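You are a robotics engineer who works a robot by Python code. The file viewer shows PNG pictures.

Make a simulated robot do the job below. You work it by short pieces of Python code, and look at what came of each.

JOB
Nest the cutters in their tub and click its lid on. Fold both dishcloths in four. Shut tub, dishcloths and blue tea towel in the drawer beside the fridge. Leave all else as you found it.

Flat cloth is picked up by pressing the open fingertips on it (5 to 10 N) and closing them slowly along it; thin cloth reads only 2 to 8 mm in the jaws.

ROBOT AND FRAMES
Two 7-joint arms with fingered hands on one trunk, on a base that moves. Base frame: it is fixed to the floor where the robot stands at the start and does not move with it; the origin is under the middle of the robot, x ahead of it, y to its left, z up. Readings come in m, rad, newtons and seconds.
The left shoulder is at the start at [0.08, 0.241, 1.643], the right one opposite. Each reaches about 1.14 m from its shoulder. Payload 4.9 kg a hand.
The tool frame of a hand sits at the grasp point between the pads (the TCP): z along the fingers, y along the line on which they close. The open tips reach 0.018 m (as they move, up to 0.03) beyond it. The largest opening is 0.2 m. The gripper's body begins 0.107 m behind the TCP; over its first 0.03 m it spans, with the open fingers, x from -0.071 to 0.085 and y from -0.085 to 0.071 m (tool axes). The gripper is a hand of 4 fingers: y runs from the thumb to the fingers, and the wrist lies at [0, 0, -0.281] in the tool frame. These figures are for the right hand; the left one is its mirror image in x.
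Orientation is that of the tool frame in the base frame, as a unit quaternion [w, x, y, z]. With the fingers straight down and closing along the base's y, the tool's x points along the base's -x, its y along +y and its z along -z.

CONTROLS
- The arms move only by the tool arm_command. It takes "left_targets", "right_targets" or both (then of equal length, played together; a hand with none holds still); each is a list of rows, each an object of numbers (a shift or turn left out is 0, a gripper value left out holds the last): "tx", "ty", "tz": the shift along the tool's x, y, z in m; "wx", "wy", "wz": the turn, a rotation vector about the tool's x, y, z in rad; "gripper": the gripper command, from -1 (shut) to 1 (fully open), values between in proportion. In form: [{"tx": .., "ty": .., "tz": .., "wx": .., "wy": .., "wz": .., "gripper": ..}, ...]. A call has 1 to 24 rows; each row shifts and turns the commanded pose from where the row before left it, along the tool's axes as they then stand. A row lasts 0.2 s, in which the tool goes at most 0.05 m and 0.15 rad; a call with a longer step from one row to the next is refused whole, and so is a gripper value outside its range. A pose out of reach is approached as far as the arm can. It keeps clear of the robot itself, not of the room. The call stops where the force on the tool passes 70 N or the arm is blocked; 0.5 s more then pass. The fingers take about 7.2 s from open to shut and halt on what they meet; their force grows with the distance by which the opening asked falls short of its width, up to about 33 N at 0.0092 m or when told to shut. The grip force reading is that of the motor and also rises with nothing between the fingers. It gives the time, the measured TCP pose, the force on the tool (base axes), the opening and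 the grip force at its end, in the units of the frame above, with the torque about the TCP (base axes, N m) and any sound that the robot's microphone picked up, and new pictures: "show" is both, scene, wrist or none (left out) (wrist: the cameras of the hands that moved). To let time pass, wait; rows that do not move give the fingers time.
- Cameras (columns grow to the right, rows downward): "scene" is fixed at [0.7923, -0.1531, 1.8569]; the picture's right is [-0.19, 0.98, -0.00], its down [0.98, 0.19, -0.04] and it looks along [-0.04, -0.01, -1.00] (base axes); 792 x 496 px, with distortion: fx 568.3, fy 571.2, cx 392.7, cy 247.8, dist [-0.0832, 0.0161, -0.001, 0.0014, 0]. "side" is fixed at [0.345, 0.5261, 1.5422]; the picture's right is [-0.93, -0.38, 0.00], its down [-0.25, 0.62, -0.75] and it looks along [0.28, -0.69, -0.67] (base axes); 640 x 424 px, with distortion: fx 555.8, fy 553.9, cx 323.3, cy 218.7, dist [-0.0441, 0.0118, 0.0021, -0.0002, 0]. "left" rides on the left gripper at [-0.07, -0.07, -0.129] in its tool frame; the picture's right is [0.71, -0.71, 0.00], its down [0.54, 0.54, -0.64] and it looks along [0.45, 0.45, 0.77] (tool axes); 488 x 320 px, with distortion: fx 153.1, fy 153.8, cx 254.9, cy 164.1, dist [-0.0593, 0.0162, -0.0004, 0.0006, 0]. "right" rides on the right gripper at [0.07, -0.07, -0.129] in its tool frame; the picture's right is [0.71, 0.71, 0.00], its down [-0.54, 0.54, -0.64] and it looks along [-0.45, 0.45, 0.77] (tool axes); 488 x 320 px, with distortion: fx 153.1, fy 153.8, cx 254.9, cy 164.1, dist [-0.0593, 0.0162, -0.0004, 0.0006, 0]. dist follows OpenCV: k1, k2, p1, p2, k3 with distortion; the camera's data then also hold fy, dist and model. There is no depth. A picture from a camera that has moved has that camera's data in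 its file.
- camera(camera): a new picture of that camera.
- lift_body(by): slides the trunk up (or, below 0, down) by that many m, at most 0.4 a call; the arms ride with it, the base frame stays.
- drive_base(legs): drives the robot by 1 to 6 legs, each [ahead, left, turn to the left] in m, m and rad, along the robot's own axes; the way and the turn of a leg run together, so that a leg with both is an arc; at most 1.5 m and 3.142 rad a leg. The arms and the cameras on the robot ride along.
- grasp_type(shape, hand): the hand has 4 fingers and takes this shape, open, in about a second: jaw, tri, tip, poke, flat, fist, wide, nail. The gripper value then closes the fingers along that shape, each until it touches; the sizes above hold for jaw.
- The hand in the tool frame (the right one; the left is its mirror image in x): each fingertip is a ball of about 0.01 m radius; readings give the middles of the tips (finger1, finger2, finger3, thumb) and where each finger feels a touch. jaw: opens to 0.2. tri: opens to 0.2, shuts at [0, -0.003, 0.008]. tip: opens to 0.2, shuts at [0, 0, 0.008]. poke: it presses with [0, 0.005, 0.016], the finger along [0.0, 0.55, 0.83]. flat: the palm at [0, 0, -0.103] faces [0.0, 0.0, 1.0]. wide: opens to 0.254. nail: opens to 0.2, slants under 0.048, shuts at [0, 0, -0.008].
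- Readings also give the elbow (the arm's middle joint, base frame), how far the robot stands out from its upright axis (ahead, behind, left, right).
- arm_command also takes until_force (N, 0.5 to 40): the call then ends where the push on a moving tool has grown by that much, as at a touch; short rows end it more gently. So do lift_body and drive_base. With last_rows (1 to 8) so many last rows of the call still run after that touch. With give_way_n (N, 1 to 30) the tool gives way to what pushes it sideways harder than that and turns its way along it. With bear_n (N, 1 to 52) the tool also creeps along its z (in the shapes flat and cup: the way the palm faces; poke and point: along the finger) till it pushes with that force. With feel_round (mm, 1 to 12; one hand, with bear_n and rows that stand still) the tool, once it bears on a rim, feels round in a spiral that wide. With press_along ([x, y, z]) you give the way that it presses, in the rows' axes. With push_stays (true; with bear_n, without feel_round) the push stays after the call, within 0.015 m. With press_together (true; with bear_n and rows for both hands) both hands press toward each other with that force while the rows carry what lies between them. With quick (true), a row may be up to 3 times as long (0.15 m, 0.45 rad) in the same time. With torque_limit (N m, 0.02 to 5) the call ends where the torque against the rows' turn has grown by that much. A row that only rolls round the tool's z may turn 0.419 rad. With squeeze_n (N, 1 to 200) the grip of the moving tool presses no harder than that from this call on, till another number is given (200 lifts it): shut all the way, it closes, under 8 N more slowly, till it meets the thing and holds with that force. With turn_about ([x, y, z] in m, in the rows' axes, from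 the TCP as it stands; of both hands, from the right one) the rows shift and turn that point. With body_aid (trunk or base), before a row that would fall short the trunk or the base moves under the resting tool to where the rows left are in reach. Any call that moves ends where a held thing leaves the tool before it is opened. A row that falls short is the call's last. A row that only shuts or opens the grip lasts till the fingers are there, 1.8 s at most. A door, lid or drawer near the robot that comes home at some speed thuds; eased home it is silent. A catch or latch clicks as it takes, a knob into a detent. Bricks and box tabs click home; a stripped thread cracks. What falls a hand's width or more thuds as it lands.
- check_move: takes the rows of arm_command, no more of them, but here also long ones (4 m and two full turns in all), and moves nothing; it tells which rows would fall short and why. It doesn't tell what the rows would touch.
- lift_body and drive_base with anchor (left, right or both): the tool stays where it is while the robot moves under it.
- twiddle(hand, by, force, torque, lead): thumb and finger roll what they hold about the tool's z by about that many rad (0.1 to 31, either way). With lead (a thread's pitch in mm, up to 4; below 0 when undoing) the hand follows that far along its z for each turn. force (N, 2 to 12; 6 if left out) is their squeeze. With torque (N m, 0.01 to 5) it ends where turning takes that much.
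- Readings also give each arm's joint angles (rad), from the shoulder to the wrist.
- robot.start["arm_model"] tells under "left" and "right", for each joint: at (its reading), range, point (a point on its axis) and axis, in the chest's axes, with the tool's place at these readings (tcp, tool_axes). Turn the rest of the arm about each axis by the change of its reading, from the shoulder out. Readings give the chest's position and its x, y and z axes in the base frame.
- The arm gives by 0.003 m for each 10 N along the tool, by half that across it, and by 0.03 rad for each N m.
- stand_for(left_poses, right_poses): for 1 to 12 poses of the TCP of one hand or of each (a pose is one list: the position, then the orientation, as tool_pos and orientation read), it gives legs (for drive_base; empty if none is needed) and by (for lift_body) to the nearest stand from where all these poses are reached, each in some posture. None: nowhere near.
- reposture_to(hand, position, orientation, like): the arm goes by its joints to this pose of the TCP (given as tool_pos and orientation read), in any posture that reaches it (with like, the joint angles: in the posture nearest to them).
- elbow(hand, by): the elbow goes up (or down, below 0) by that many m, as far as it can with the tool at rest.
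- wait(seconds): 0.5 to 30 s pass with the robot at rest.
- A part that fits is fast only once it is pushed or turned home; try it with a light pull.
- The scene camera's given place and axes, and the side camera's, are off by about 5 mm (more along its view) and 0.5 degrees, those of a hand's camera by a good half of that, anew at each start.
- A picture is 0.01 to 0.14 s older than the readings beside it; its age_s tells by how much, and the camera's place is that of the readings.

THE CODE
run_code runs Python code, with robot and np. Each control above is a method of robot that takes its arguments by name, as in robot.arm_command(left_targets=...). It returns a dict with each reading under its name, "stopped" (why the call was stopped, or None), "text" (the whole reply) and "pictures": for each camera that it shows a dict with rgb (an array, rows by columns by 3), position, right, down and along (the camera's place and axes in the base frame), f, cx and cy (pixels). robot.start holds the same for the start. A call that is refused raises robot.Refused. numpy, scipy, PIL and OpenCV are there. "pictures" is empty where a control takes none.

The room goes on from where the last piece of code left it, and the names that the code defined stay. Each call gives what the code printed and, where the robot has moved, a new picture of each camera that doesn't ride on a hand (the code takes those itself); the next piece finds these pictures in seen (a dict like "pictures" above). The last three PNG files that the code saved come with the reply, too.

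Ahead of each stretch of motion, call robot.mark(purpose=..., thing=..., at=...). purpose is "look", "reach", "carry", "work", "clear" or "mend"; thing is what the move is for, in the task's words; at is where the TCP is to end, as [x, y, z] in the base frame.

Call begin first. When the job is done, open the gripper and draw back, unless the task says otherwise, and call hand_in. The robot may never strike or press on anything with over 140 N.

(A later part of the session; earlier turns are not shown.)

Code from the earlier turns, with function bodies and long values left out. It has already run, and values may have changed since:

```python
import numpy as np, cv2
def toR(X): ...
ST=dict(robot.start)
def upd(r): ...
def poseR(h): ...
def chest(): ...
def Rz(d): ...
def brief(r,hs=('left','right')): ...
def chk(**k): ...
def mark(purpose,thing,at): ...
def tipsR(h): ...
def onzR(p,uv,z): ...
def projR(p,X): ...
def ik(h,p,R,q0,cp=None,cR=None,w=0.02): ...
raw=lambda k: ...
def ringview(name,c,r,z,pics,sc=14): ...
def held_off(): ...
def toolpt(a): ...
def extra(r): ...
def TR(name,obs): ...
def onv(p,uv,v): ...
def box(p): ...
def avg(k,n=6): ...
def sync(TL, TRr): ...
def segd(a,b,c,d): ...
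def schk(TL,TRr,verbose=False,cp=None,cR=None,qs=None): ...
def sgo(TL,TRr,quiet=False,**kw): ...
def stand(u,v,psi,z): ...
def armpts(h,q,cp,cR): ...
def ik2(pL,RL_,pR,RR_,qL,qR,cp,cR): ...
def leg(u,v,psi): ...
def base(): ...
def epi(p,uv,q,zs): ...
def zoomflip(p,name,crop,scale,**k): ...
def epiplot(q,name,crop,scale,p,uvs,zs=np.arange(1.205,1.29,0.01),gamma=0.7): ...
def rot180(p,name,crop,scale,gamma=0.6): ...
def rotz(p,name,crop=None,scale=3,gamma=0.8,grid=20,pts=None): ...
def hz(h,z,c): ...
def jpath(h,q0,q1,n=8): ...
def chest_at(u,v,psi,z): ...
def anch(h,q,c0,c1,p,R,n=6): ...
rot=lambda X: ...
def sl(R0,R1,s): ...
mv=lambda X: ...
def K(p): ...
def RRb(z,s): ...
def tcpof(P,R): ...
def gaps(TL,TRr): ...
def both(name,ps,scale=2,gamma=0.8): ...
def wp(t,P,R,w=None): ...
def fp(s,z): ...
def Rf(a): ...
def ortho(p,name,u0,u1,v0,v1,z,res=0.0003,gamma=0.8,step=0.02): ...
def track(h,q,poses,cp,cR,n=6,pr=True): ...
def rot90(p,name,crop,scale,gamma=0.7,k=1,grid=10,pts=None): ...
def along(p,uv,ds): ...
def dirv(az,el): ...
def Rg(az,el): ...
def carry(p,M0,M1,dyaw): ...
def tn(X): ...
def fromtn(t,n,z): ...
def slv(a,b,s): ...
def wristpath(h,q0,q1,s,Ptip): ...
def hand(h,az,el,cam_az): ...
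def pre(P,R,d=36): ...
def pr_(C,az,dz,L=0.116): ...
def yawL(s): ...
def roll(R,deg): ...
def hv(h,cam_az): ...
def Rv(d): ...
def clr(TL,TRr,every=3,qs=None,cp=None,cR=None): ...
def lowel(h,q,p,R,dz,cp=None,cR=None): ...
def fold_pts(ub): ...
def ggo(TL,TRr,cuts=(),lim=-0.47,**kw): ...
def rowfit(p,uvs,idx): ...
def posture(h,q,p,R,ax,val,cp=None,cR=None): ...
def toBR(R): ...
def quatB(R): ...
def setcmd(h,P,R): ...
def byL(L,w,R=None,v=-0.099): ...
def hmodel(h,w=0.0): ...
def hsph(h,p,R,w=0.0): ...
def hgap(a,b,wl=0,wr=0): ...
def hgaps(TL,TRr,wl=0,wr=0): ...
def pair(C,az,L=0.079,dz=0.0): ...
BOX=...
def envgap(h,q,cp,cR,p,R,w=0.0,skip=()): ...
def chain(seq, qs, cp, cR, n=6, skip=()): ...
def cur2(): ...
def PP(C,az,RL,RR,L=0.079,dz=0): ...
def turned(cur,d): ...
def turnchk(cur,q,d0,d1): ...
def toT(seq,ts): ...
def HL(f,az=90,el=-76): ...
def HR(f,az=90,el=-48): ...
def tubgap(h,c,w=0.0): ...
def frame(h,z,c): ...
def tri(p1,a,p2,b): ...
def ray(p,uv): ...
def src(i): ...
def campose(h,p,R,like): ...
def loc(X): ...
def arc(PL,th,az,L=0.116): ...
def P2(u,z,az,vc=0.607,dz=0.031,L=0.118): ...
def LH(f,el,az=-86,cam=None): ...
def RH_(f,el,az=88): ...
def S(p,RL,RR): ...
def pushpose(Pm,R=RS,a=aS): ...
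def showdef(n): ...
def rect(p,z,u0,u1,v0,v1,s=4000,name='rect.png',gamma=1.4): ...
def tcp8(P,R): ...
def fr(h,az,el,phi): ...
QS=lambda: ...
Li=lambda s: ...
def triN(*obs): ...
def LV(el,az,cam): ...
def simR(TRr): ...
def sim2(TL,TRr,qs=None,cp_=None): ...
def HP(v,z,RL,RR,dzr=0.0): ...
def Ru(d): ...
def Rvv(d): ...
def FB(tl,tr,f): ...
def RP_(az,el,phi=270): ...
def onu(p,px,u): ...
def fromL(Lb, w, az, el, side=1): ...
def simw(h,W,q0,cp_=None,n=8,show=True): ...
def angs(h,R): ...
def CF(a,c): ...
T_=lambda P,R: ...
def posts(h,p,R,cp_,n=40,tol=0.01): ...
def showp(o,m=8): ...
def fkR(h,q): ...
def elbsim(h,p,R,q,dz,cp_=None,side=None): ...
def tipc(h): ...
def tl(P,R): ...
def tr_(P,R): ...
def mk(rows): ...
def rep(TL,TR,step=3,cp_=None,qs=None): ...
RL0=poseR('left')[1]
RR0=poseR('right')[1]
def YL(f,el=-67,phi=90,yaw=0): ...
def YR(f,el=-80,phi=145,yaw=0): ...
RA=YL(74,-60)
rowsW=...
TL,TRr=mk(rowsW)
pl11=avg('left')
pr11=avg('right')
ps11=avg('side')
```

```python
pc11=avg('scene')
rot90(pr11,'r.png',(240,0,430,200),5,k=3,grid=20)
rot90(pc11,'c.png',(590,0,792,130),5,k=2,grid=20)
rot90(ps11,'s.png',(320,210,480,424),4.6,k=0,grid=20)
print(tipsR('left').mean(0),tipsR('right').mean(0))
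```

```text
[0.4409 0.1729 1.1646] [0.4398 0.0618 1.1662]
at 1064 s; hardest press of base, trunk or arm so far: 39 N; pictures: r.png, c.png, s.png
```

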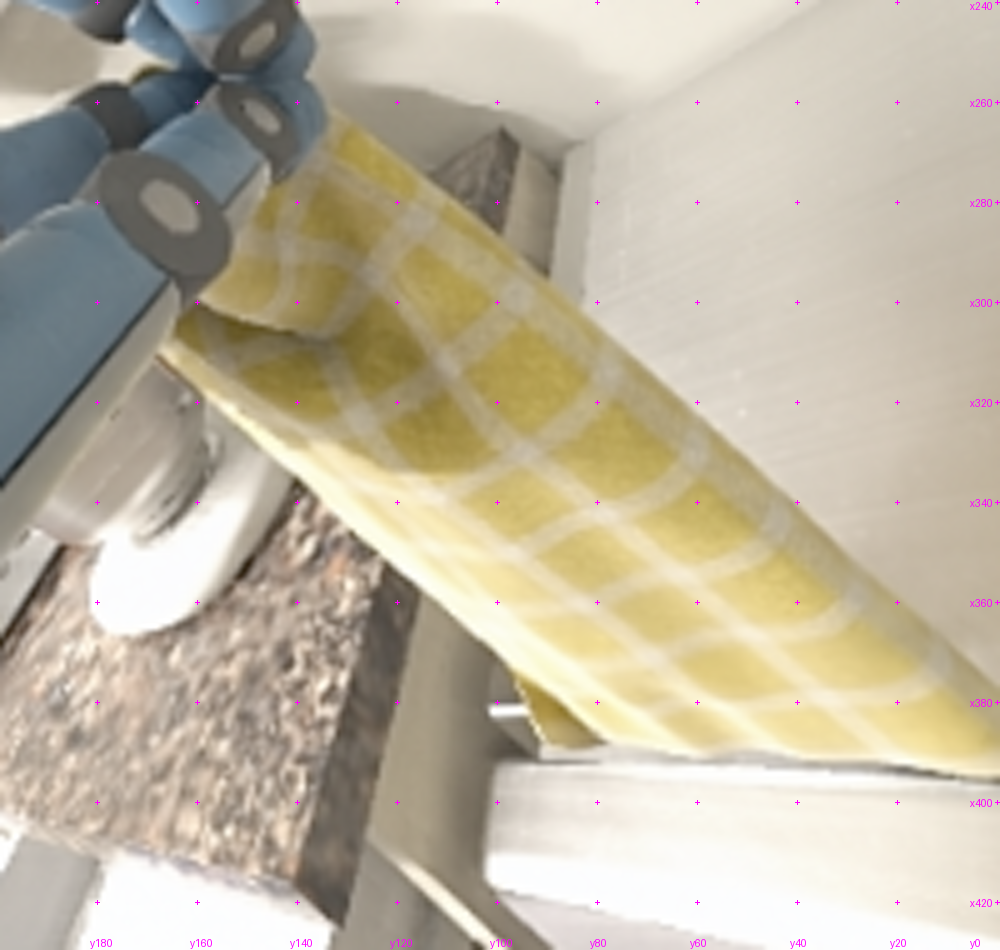

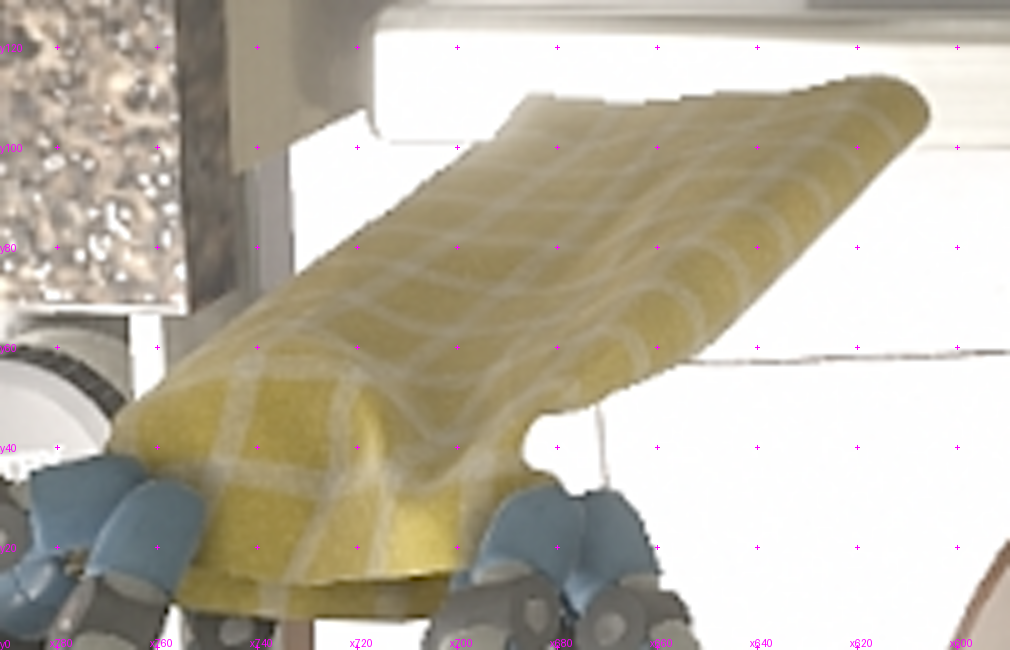

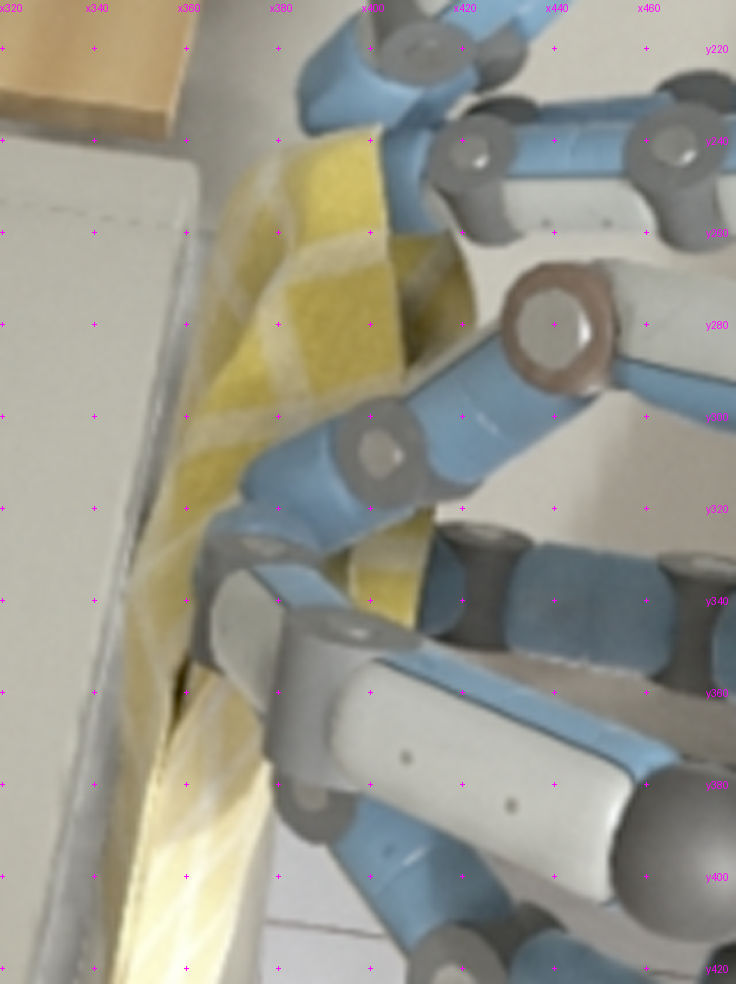

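```python
rowsW=[(5,(0.40,0.10,1.18),(0,1,0),0.113,YL(62,-64),YR(60)),
(11,(0.31,0.22,1.195),(0,1,0),0.113,YL(52,-65),YR(52)),
(18,(0.19,0.42,1.195),(0,1,0),0.113,YL(36,-66),YR(38)),
(24,(0.135,0.548,1.19),(0,1,0),0.113,YL(25,-66),YR(28))]
TL,TRr=mk(rowsW); out=rep(TL,TRr); schk(TL,TRr)
qs_=out[-1][0]
cp1=np.array(chest()[0])-np.array([0,0,0.10])
def ypair(u,z,f,vc=0.605,L=0.113,dz=0.0,fr_=None):
    return tl((u,vc+L/2,z+dz/2),YL(f,-66)),tr_((u,vc-L/2,z-dz/2),YR(f if fr_ is None else fr_))
seq=[ypair(0.135,1.09,25),ypair(0.19,1.03,15),ypair(0.31,0.93,10),ypair(0.32,0.88,25),ypair(0.165,0.835,45)]
for i,h in enumerate(('left','right')):
    print(h); simw(h,[s[i] for s in seq],ik(h,*seq[0][i],qs_[h],cp1,chest()[1])[0],cp1)
```

```text
3 [ 1.1  0.4 -1.9  2.  -2.5  0.7 -0.9] [-0.2   0.42  1.21] | [-0.8 -0.6  0.2  2.5 -0.8 -1.3 -0.6] [ 0.03 -0.36  1.25] arm 0.28 hg 0.041 sp 0.113
6 [ 1.2  0.4 -2.   2.1 -2.4  0.8 -0.8] [-0.23  0.45  1.22] | [-0.8 -0.6  0.1  2.5 -0.8 -1.4 -0.6] [ 0.04 -0.33  1.23] arm 0.27 hg 0.040 sp 0.113
9 [ 1.3  0.6 -2.   2.2 -2.3  0.9 -0.8] [-0.27  0.5   1.25] | [-0.8 -0.4  0.   2.4 -0.9 -1.6 -0.6] [ 0.05 -0.26  1.2 ] arm 0.27 hg 0.039 sp 0.113
12 [ 1.4  0.7 -1.9  2.2 -2.1  0.9 -0.8] [-0.31  0.54  1.29] | [-0.9 -0.2 -0.   2.4 -0.9 -1.8 -0.6] [ 0.06 -0.17  1.19] arm 0.27 hg 0.038 sp 0.113
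15 [ 1.5  0.9 -1.9  2.2 -1.9  1.  -0.9] [-0.35  0.58  1.34] | [-0.9  0.  -0.1  2.2 -0.8 -1.9 -0.6] [ 0.06 -0.07  1.19] arm 0.27 hg 0.037 sp 0.113
18 [ 1.5  1.  -1.8  2.1 -1.7  1.1 -1. ] [-0.37  0.6   1.38] | [-1.   0.2 -0.1  2.  -0.7 -2.  -0.5] [0.06 0.02 1.21] arm 0.27 hg 0.036 sp 0.113
21 [ 1.5  1.1 -1.7  1.9 -1.6  1.2 -1.1] [-0.37  0.63  1.42] | [-1.   0.4 -0.1  1.8 -0.6 -2.  -0.4] [0.05 0.09 1.24] arm 0.27 hg 0.036 sp 0.113
24 [ 1.4  1.1 -1.7  1.8 -1.5  1.3 -1.2] [-0.37  0.64  1.44] | [-1.   0.5 -0.   1.6 -0.5 -1.9 -0.3] [0.04 0.13 1.26] arm 0.26 hg 0.036 sp 0.113
err 0.000 dq 0.08 armmin 0.26 hgmin 0.036 sp 0.113..0.113 elbow v min -0.372
left 24 max step 0.036 0.043
right 24 max step 0.036 0.038
min hand gap 0.146
['every row is in reach']
left
   [0.19 0.66 1.03] [ 1.2   1.13 -1.69  1.59 -1.54  1.32 -1.1 ] e0.000 dq0.03 [-0.27  0.67  1.34]
   [0.31 0.66 0.93] [ 0.78  1.07 -1.63  1.07 -1.52  1.27 -1.2 ] e0.000 dq0.08 [-0.11  0.65  1.32]
   [0.32 0.66 0.88] [ 0.87  0.93 -1.59  1.06 -1.52  1.07 -1.45] e0.000 dq0.04 [-0.15  0.62  1.26]
   [0.16 0.66 0.84] [ 1.44  0.69 -1.7   1.24 -1.46  1.06 -1.99] e0.000 dq0.09 [-0.31  0.54  1.18]
right
   [0.19 0.55 1.04] [-0.93  0.47  0.09  1.59 -0.29 -1.84 -0.41] e0.000 dq0.02 [0.07 0.12 1.15]
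   [0.31 0.55 0.94] [-0.76  0.48  0.18  1.34 -0.18 -1.59 -0.57] e0.000 dq0.04 [0.12 0.11 1.15]
   [0.31 0.55 0.89] [-0.8   0.42  0.09  1.25 -0.41 -1.39 -0.44] e0.000 dq0.03 [0.1  0.09 1.14]
   [0.16 0.55 0.84] [-1.07  0.45 -0.09  0.97 -0.77 -1.42  0.07] e0.000 dq0.07 [0.03 0.1  1.15]
at 1064 s; hardest press of base, trunk or arm so far: 39 N; pictures: scene, side
```

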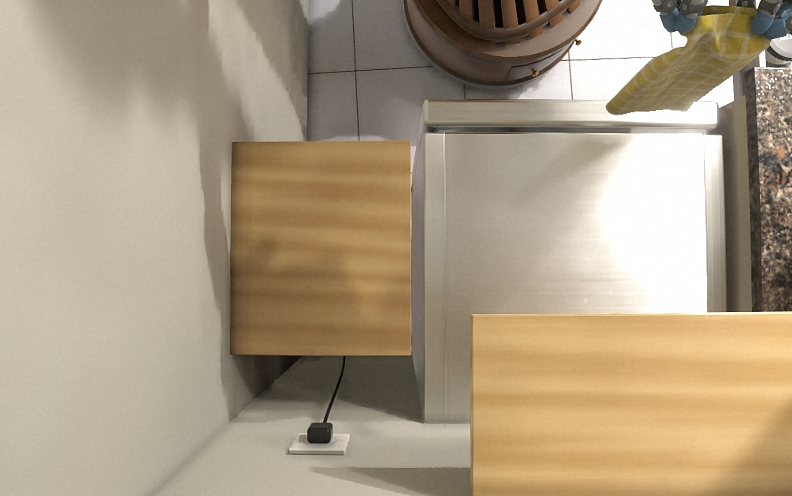

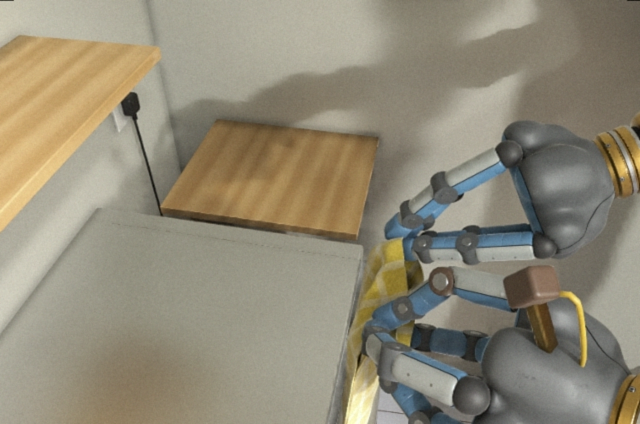

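```python
rot90(pr11,'r.png',(0,0,488,320),2.2,k=3,grid=40,pts=[tuple(x) for x in projR(pr11,np.array([[-0.37,0.64,1.44],[-0.37,0.64,0.9],[-0.37,0.64,0.0],[0.0,0.64,0.0]]))])
rot90(pl11,'l.png',(0,0,488,320),2.2,k=0,grid=40)
print(projR(pr11,np.array([[-0.37,0.64,1.44],[-0.37,0.64,0.9],[-0.37,0.64,0.0],[0.0,0.64,0.0]])))
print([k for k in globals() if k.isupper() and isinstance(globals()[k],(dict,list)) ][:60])
```

```text
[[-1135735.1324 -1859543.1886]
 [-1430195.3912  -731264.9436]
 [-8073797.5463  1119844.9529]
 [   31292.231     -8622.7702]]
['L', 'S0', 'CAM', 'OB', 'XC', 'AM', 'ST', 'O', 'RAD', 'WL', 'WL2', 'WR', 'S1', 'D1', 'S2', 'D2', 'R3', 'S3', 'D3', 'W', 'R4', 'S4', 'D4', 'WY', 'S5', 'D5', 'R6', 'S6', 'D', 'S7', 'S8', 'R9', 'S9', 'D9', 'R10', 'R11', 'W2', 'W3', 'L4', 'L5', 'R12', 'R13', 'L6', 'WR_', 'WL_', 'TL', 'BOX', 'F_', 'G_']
at 1064 s; hardest press of base, trunk or arm so far: 39 N; pictures: r.png, l.png
```

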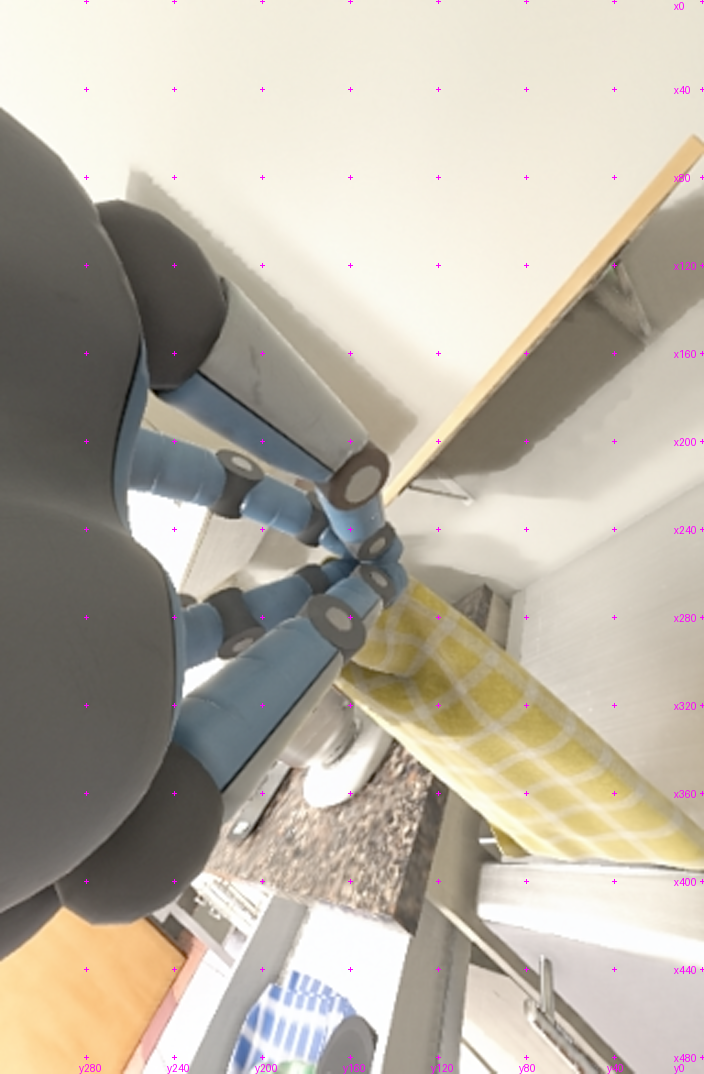

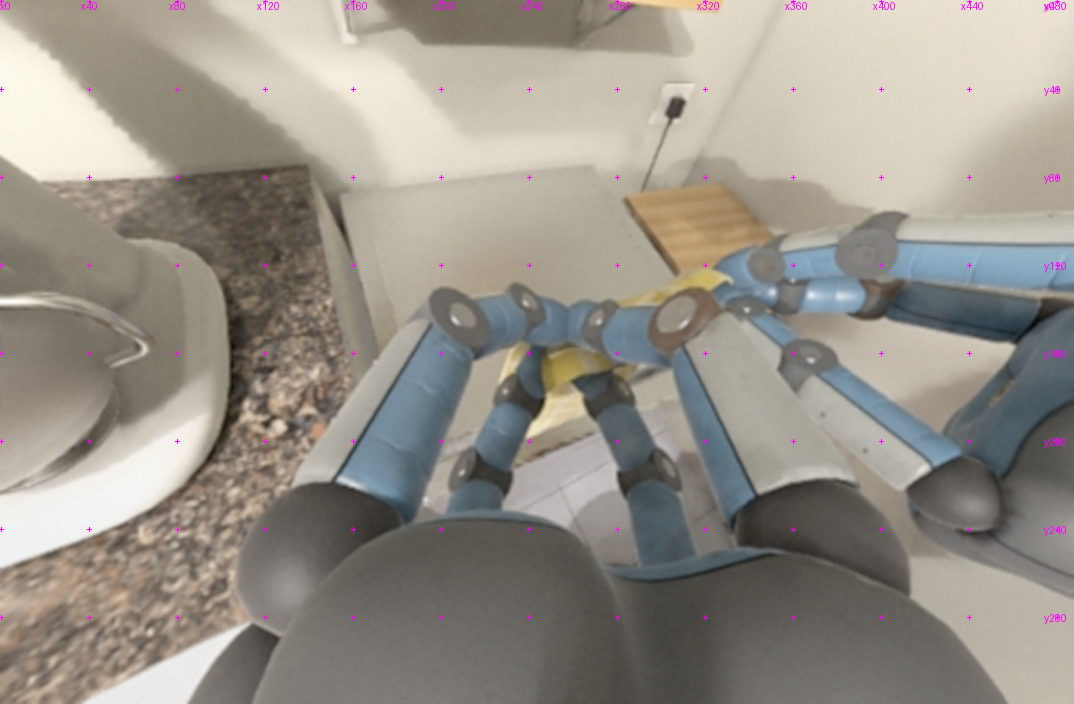

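```python
print(BOX)
o=toR(pr11['position']); print(o)
for px in [(425,240),(450,248),(480,260),(480,310),(440,300),(415,290)]:
    d=np.array(onzR(pr11,px,0.0))-o
    if d@toR(pr11['along'])<0: d=-d
    d/=np.linalg.norm(d); print(px,d.round(2),'at z.75',(o+d*(0.75-o[2])/d[2]).round(2))
rot90(pr11,'r.png',(380,140,488,320),5,k=3,grid=20,gamma=1.2)
```

```text
{'counter': ((0.391, 0.33, 0.0), (1.0, 1.6, 0.905)), 'mixer': ((0.52, 0.42, 0.9), (0.9, 0.75, 1.3)), 'fridge': ((0.437, -0.245, 0), (1.02, 0.295, 0.85)), 'shelf': ((0.8, -0.212, 1.187), (1.02, 0.33, 1.207)), 'wall': ((-2, -1, 0), (1.02, -0.594, 2.5)), 'dside': ((0.02, 0.372, 0.7), (0.4, 0.389, 0.845)), 'dside2': ((0.02, 0.765, 0.7), (0.4, 0.8, 0.845)), 'dfront': ((0.01, 0.34, 0.7), (0.045, 0.83, 0.875)), 'tub': ((0.235, 0.412, 0.768), (0.345, 0.522, 0.82)), 'cam': ((0.41, 0.42, 1.51), (0.47, 0.48, 1.57)), 'cab': ((0.68, 0.33, 1.45), (1.02, 1.5, 2.2))}
[ 0.3058 -0.0417  1.1743]
(425, 240) [-0.02  0.97 -0.25] at z.75 [0.27 1.59 0.75]
(450, 248) [-0.08  0.96 -0.27] at z.75 [0.18 1.44 0.75]
(480, 260) [-0.13  0.95 -0.29] at z.75 [0.11 1.36 0.75]
(480, 310) [-0.19  0.97 -0.15] at z.75 [-0.24  2.73  0.75]
(440, 300) [-0.14  0.99 -0.09] at z.75 [-0.32  4.39  0.75]
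(415, 290) [-0.09  0.99 -0.06] at z.75 [-0.29  6.55  0.75]
at 1064 s; hardest press of base, trunk or arm so far: 39 N; pictures: r.png
```

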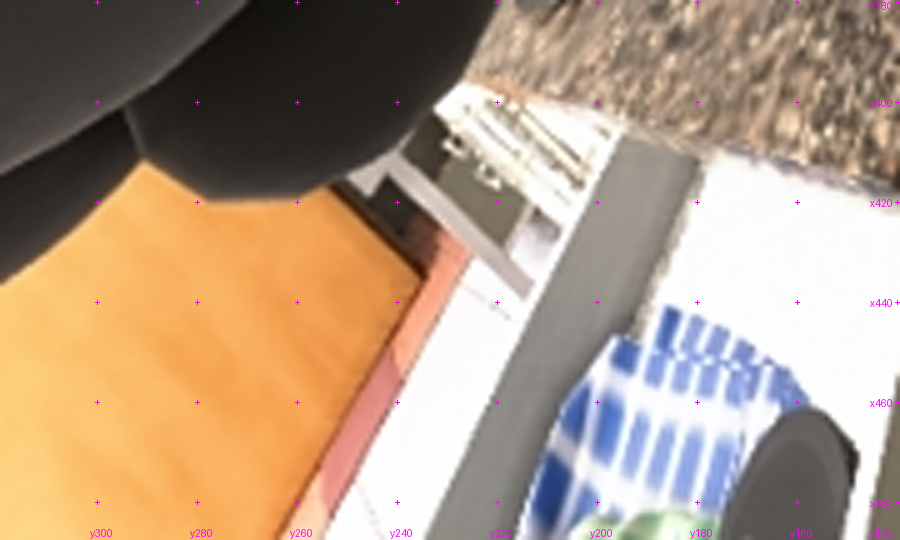

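```python
rowsW=[(5,(0.40,0.10,1.18),(0,1,0),0.113,YL(62,-64),YR(61,-79)),
(11,(0.31,0.22,1.19),(0,1,0),0.113,YL(52,-65),YR(56,-77)),
(18,(0.19,0.42,1.185),(0,1,0),0.113,YL(36,-66),YR(43,-76)),
(24,(0.135,0.548,1.18),(0,1,0),0.113,YL(25,-66),YR(30,-77))]
TL,TRr=mk(rowsW); out=rep(TL,TRr,step=4); schk(TL,TRr)
mark('carry','yellow dishcloth',TL[-1][1])
r=ggo(TL,TRr,lim=-0.49); print(ST['left_joint angles'],ST['right_joint angles'])
pl12=avg('left'); pr12=avg('right')
print(tipsR('left').mean(0),tipsR('right').mean(0))
rot90(pl12,'l.png',(140,0,400,260),3.6,k=0,grid=20)
rot90(pr12,'r.png',(160,0,440,240),3.6,k=3,grid=20)
```

```text
4 [ 1.2  0.4 -1.9  2.  -2.5  0.7 -0.9] [-0.21  0.43  1.21] | [-0.8 -0.6  0.2  2.5 -0.8 -1.3 -0.6] [ 0.03 -0.36  1.25] arm 0.28 hg 0.041 sp 0.113
8 [ 1.3  0.5 -2.   2.1 -2.4  0.8 -0.8] [-0.25  0.48  1.24] | [-0.8 -0.5  0.1  2.5 -0.9 -1.4 -0.6] [ 0.04 -0.3   1.22] arm 0.28 hg 0.040 sp 0.113
12 [ 1.4  0.7 -1.9  2.2 -2.1  0.9 -0.8] [-0.31  0.54  1.29] | [-0.9 -0.3 -0.1  2.3 -0.9 -1.6 -0.6] [ 0.05 -0.2   1.19] arm 0.28 hg 0.039 sp 0.113
16 [ 1.5  0.9 -1.8  2.1 -1.8  1.  -1. ] [-0.36  0.59  1.35] | [-0.9  0.  -0.1  2.1 -0.9 -1.8 -0.5] [ 0.06 -0.07  1.19] arm 0.29 hg 0.039 sp 0.113
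20 [ 1.5  1.  -1.7  2.  -1.6  1.2 -1.1] [-0.38  0.62  1.4 ] | [-1.   0.3 -0.1  1.9 -0.7 -1.9 -0.4] [0.05 0.04 1.22] arm 0.28 hg 0.039 sp 0.113
24 [ 1.4  1.1 -1.7  1.8 -1.5  1.3 -1.2] [-0.37  0.64  1.43] | [-1.   0.5 -0.1  1.7 -0.5 -1.9 -0.3] [0.05 0.11 1.25] arm 0.27 hg 0.038 sp 0.113
err 0.000 dq 0.08 armmin 0.27 hgmin 0.038 sp 0.113..0.113 elbow v min -0.372
left 24 max step 0.036 0.043
right 24 max step 0.036 0.05
min hand gap 0.149
['every row is in reach']
t=1069.9 stopped: None {}
  left pos [0.1311 0.6623 1.1816] F [-0.5  0.6 -0.4] w 0.0148 gf 22.0 elb [-0.373  0.645  1.447] {}
  right pos [0.1291 0.5452 1.1913] F [ 0.1 -0.3 -0.2] w 0.0 gf 22.6 elb [0.053 0.107 1.248] {}
[1.454, 1.155, -1.716, 1.819, -1.482, 1.248, -1.189] [-0.988, 0.45, -0.115, 1.681, -0.52, -1.895, -0.321]
[0.1327 0.6599 1.1781] [0.1357 0.5493 1.1819]
at 1071 s; hardest press of base, trunk or arm so far: 39 N; pictures: scene, side, l.png, r.png
```

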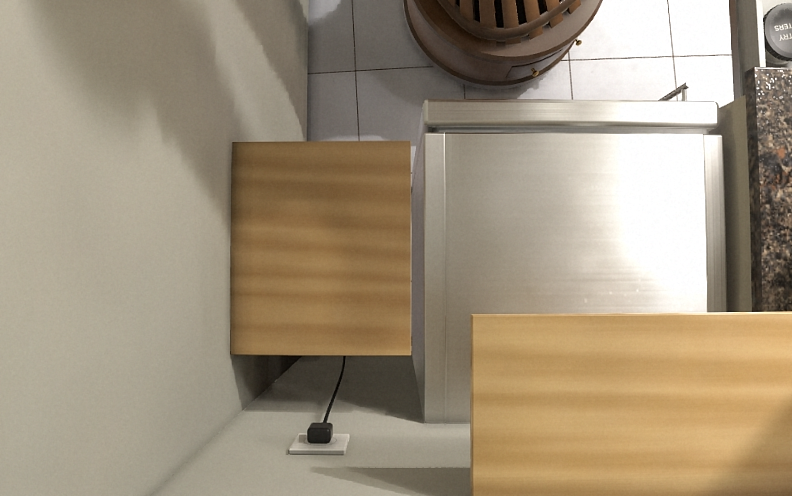

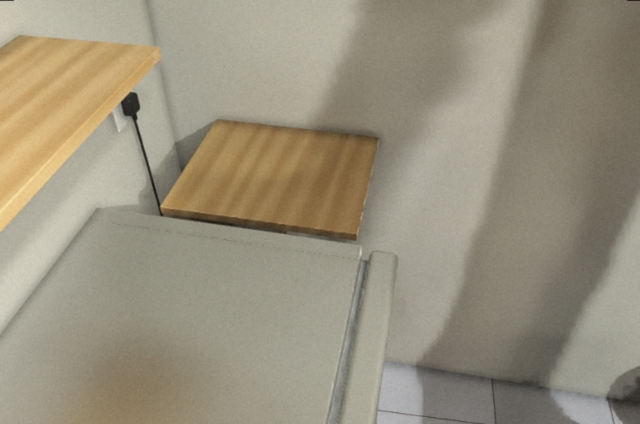

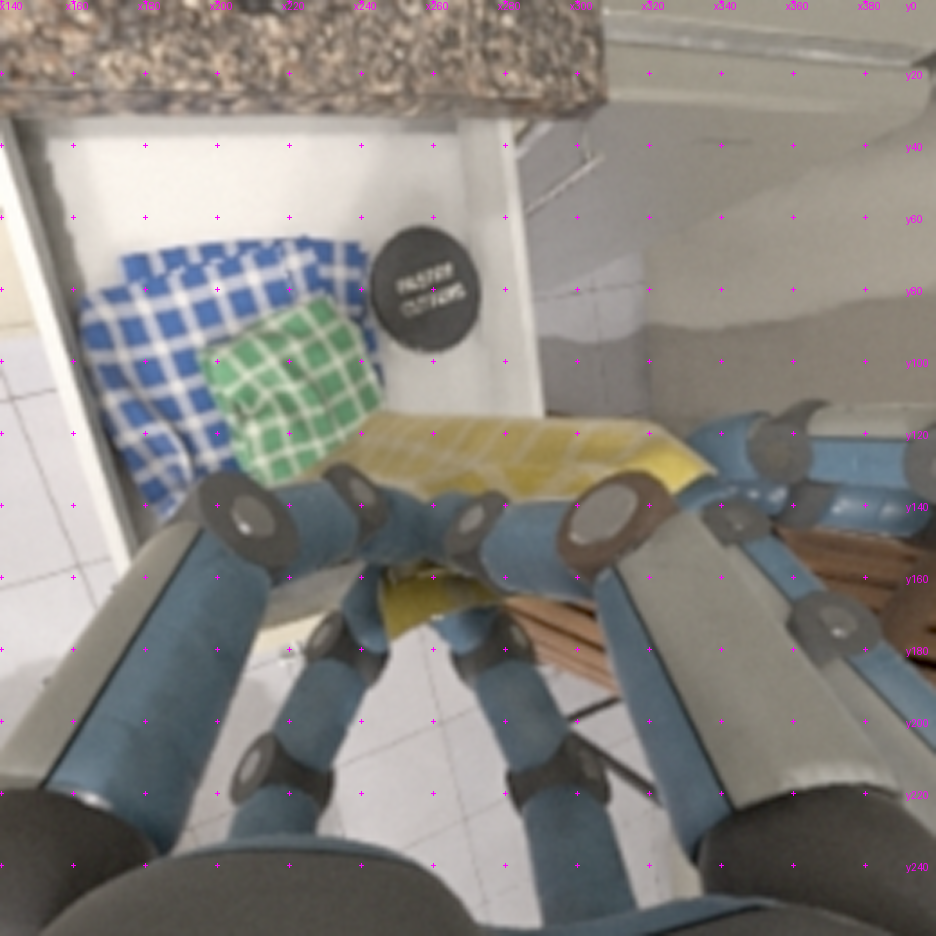

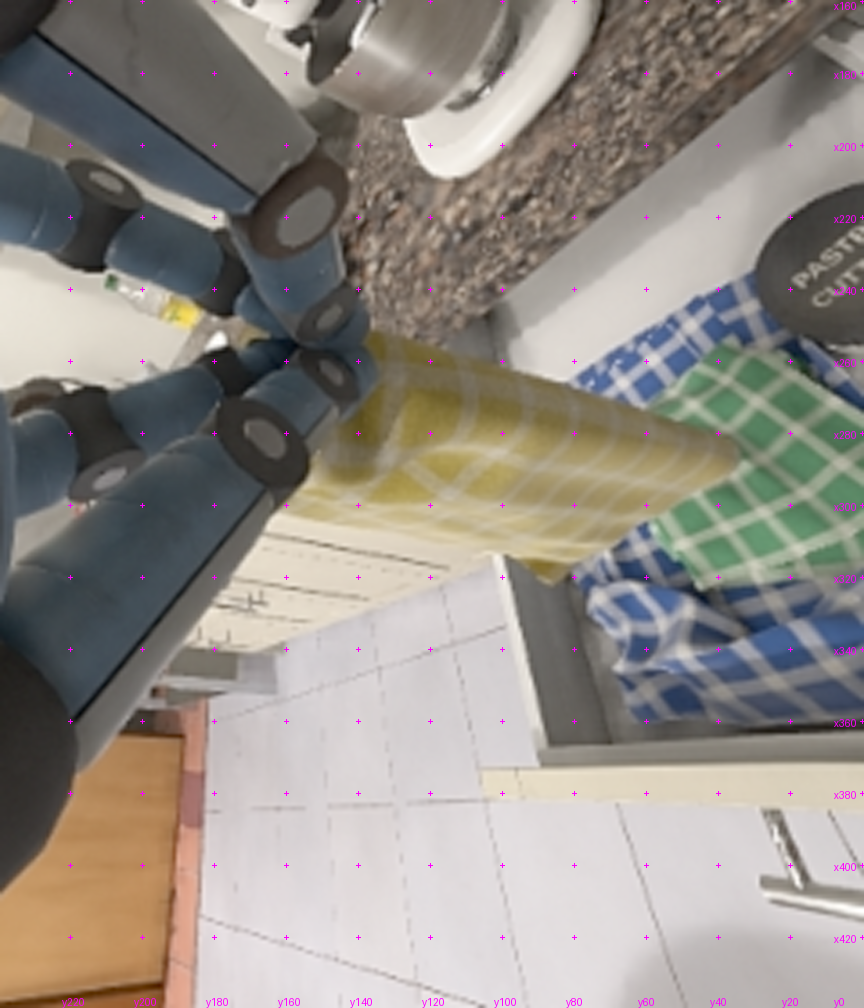

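```python
rot90(pl12,'l.png',(185,70,285,150),10,k=0,grid=10)
rot90(pr12,'r.png',(245,0,345,110),9,k=3,grid=10)
rect(pl12,0.79,0.04,0.40,0.38,0.80,s=2200,name='c.png',gamma=1.0)
for z in (0.89,0.90,0.91): print(z,onzR(pr12,(286,34.5),z).round(3),onzR(pr12,(321.3,86),z).round(3),onzR(pl12,(240,114),z).round(3),onzR(pl12,(222,132),z).round(3))
```

```text
True
0.89 [0.171 0.56  0.89 ] [0.138 0.704 0.89 ] [0.187 0.582 0.89 ] [0.148 0.643 0.89 ]
0.9 [0.167 0.557 0.9  ] [0.135 0.697 0.9  ] [0.187 0.585 0.9  ] [0.148 0.645 0.9  ]
0.91 [0.164 0.553 0.91 ] [0.132 0.689 0.91 ] [0.186 0.588 0.91 ] [0.149 0.647 0.91 ]
at 1071 s; hardest press of base, trunk or arm so far: 39 N; pictures: l.png, r.png, c.png
```

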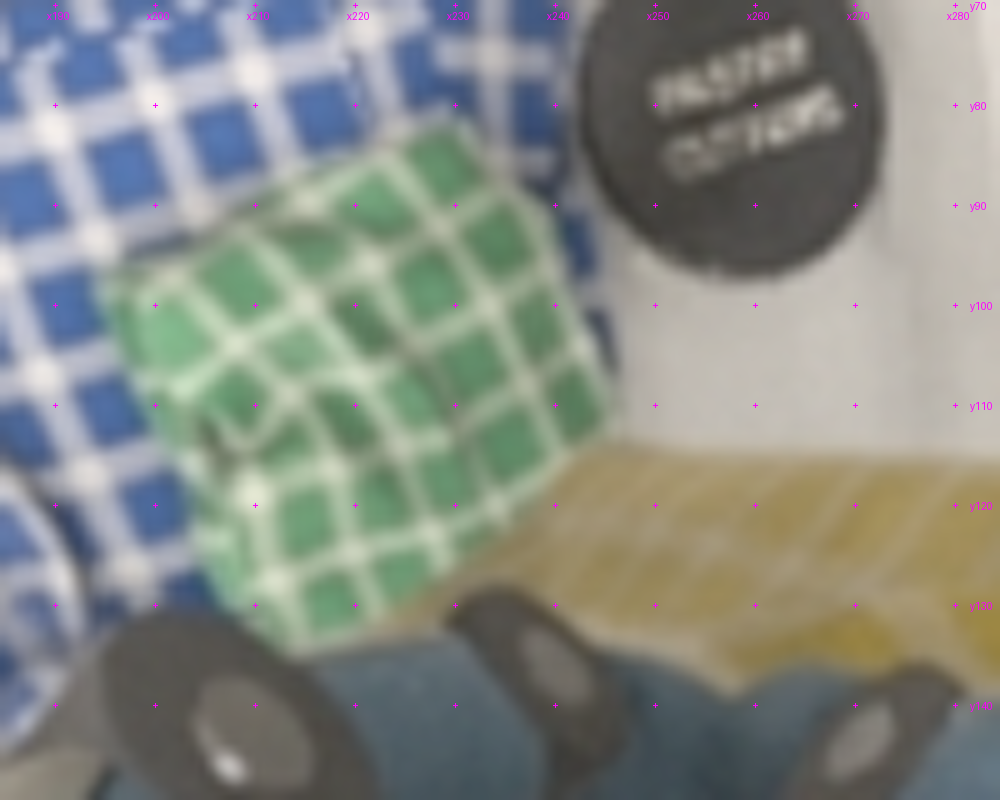

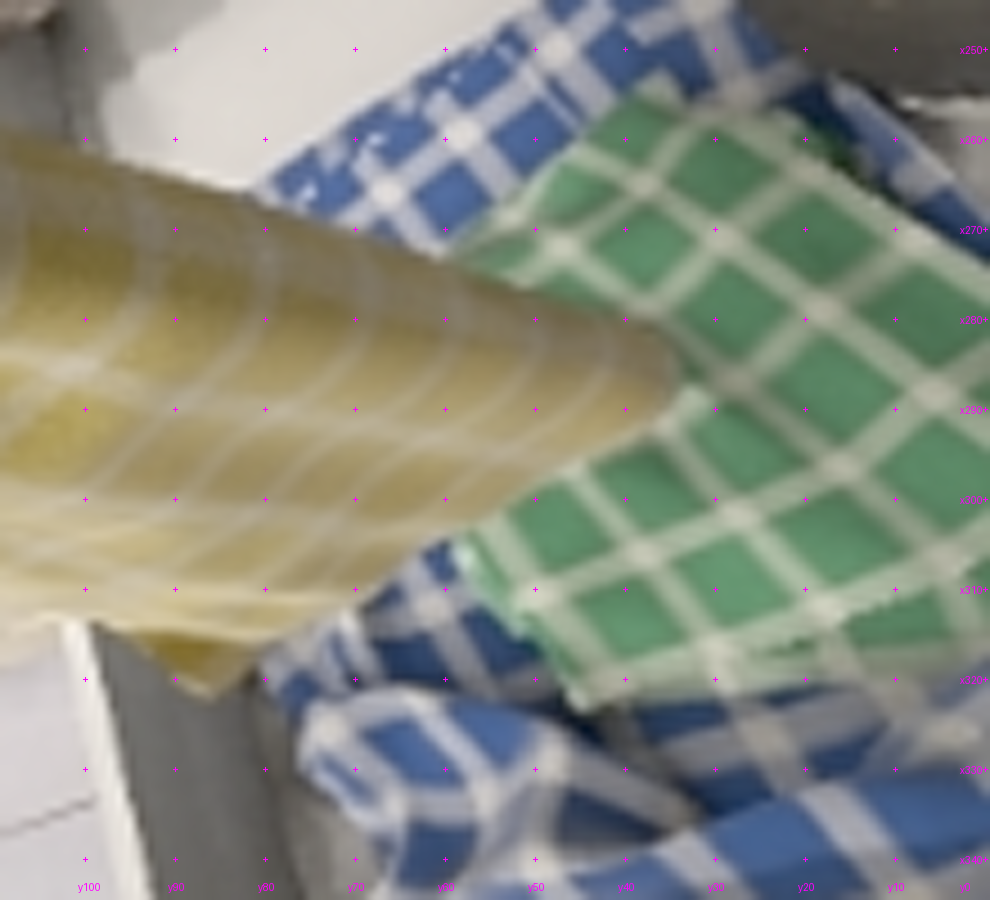

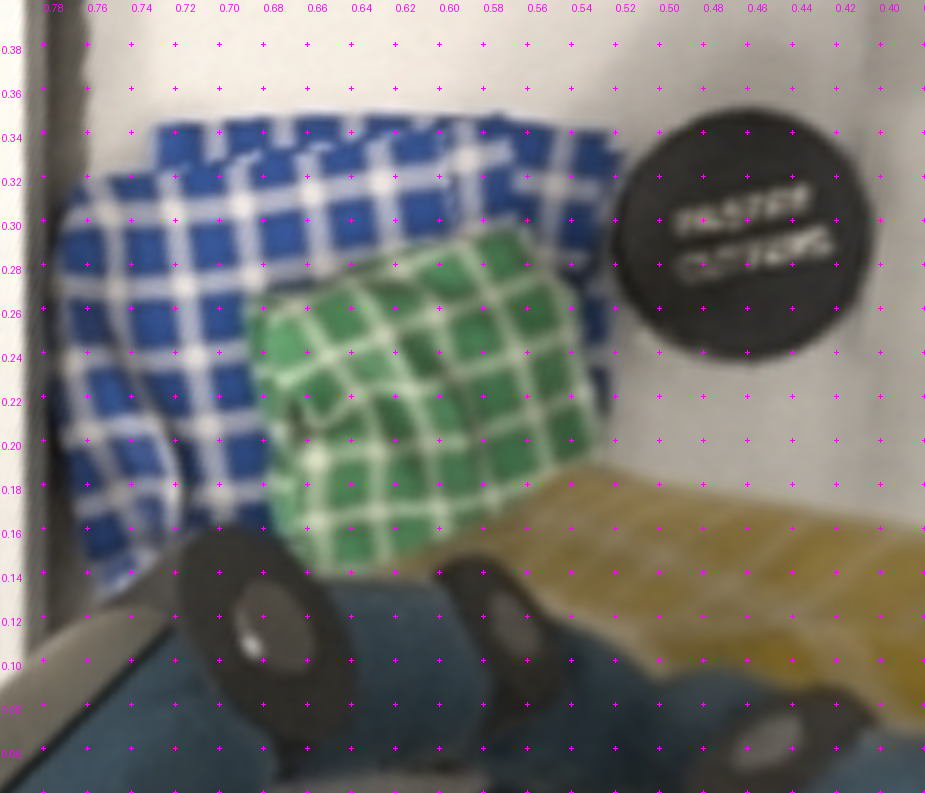

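```python
mark('carry','yellow dishcloth',poseR('left')[0]-np.array([0,0,0.085]))
r=upd(robot.lift_body(by=-0.085)); brief(r)
pl13=avg('left'); pr13=avg('right')
print(tipsR('left').mean(0),tipsR('right').mean(0),chest()[0])
rot90(pl13,'l.png',(170,50,300,150),7.5,k=0,grid=10)
rot90(pr13,'r.png',(225,0,365,110),7,k=3,grid=10)
print(triN((pr12,(321.8,45)),(pr13,(321.8,45))) if False else '')
```

```text
t=1072.2 stopped: None {}
  left pos [0.1309 0.6627 1.0974] F [ 0.5 -0.5 -0.4] w 0.0148 gf 21.7 elb [-0.373  0.643  1.36 ] {}
  right pos [0.1286 0.5452 1.107 ] F [-0.6 -1.  -1.4] w 0.0 gf 22.1 elb [0.052 0.107 1.163] {}
[0.1325 0.6603 1.0939] [0.1352 0.5493 1.0976] [-0.1421  0.0057  1.5473]
at 1073 s; hardest press of base, trunk or arm so far: 39 N; pictures: scene, side, l.png, r.png
```

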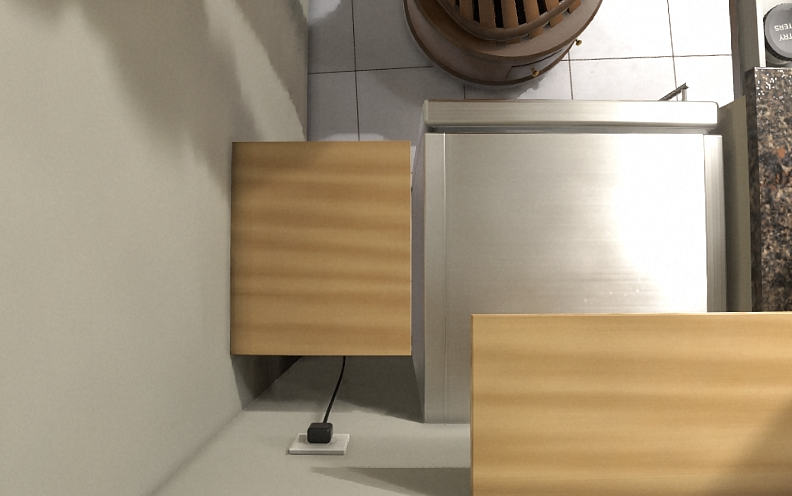

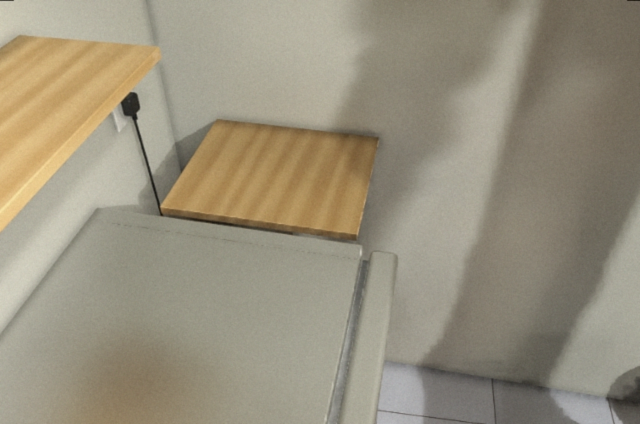

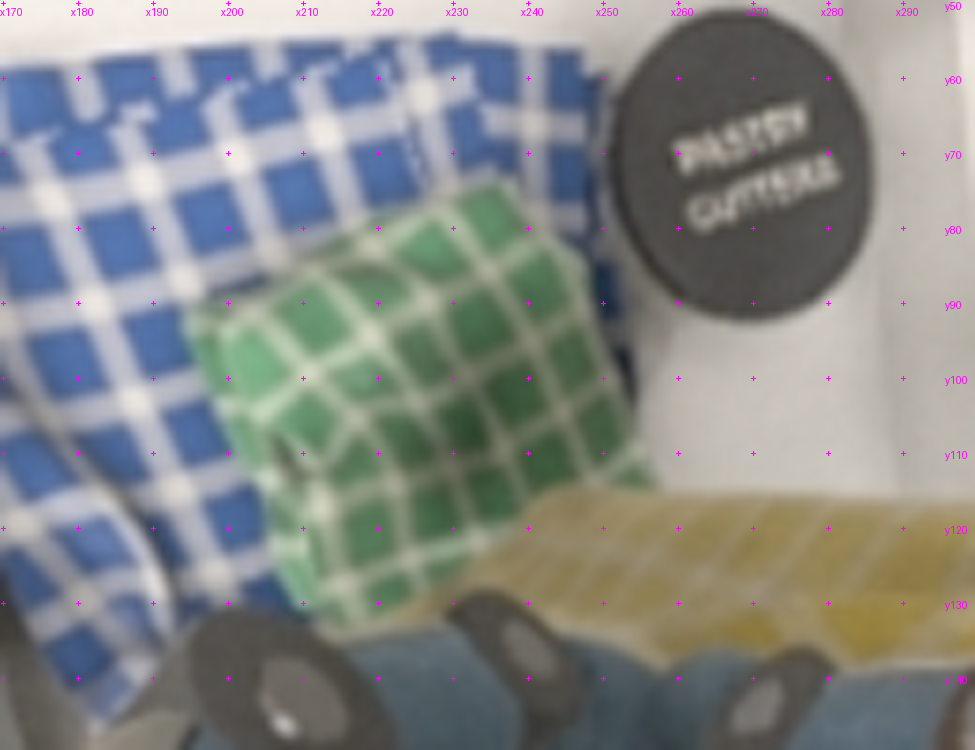

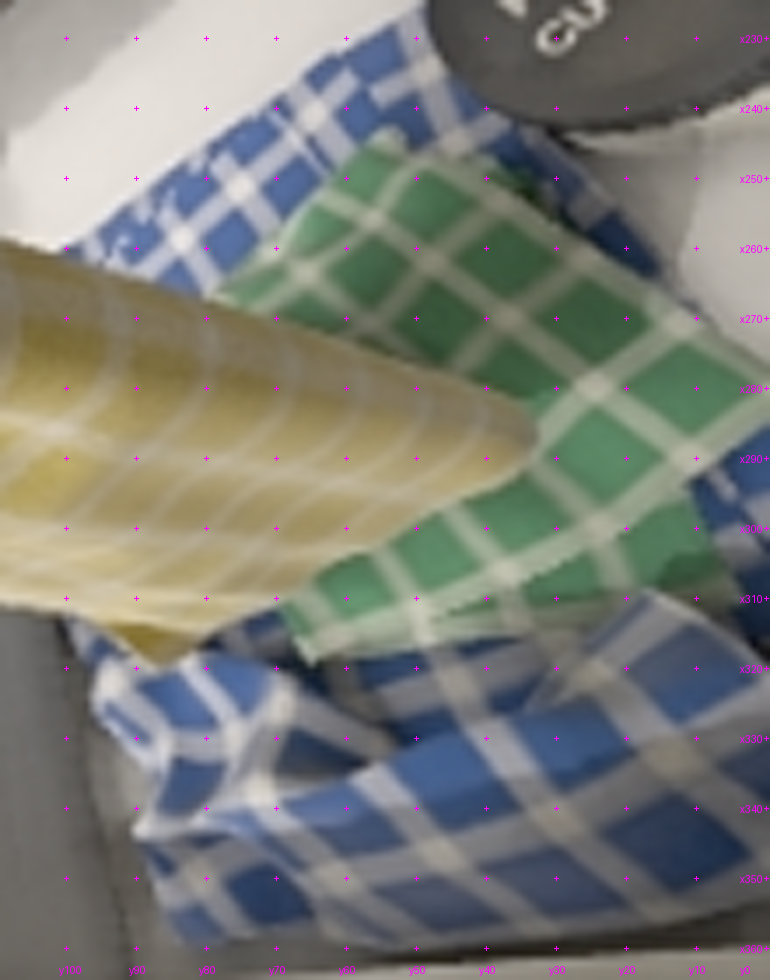

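```python
for a,b in [((265,38),(256,56)),((271.5,28.5),(262.5,47.5)),((279,18),(270.5,37)),((288,6),(279.5,24.5)),((272,47),(263.5,66)),((322.5,45),(318.5,65)),((318,30),(313,49)),((312,17.5),(307,37)),((306,4),(300,23)),((323,65),(320,84)),((328,48),(325,69))]:
    X=triN((pr12,a),(pr13,b)); print(X,projR(pl13,np.array([X[0]])).round(1))
for z in (0.815,0.82): print(z,onzR(pr13,(287,32.5),z).round(3),onzR(pr13,(320,86),z).round(3),onzR(pr13,(314,76),z).round(3),onzR(pr13,(303,60),z).round(3),onzR(pl13,(241,115),z).round(3),onzR(pl13,(223,131),z).round(3))
rect(pr13,0.79,0.04,0.36,0.44,0.80,s=2600,name='c.png',gamma=1.0)
```

```text
(array([0.2685, 0.5755, 0.7859]), [0.0001, 0.0001]) [[234.3  85. ]]
(array([0.2347, 0.5613, 0.7986]), [0.0003, 0.0003]) [[242.6  96. ]]
(array([0.2105, 0.5533, 0.7904]), [0.0005, 0.0005]) [[245.8 104.8]]
(array([0.1853, 0.545 , 0.7809]), [0.0001, 0.0001]) [[248.9 113.4]]
(array([0.2517, 0.5974, 0.8065]), [0.0001, 0.0001]) [[229.8  90.4]]
(array([0.1348, 0.6583, 0.7868]), [0.0001, 0.0001]) [[216.5 137.5]]
(array([0.141 , 0.6276, 0.7674]), [0.0004, 0.0004]) [[225.1 133.1]]
(array([0.1427, 0.5923, 0.78  ]), [0.0008, 0.0008]) [[237.  130.3]]
(array([0.1492, 0.5642, 0.7729]), [0.0007, 0.0007]) [[244.5 126.5]]
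(array([0.1498, 0.7204, 0.7719]), [0.0007, 0.0007]) [[193.1 136.7]]
(array([0.1199, 0.6629, 0.8041]), [0.0008, 0.0008]) [[217.1 143.5]]
0.815 [0.164 0.554 0.815] [0.138 0.696 0.815] [0.143 0.664 0.815] [0.154 0.618 0.815] [0.184 0.582 0.815] [0.15  0.641 0.815]
0.82 [0.162 0.553 0.82 ] [0.136 0.692 0.82 ] [0.142 0.661 0.82 ] [0.152 0.616 0.82 ] [0.183 0.583 0.82 ] [0.151 0.642 0.82 ]
True
at 1073 s; hardest press of base, trunk or arm so far: 39 N; pictures: c.png
```

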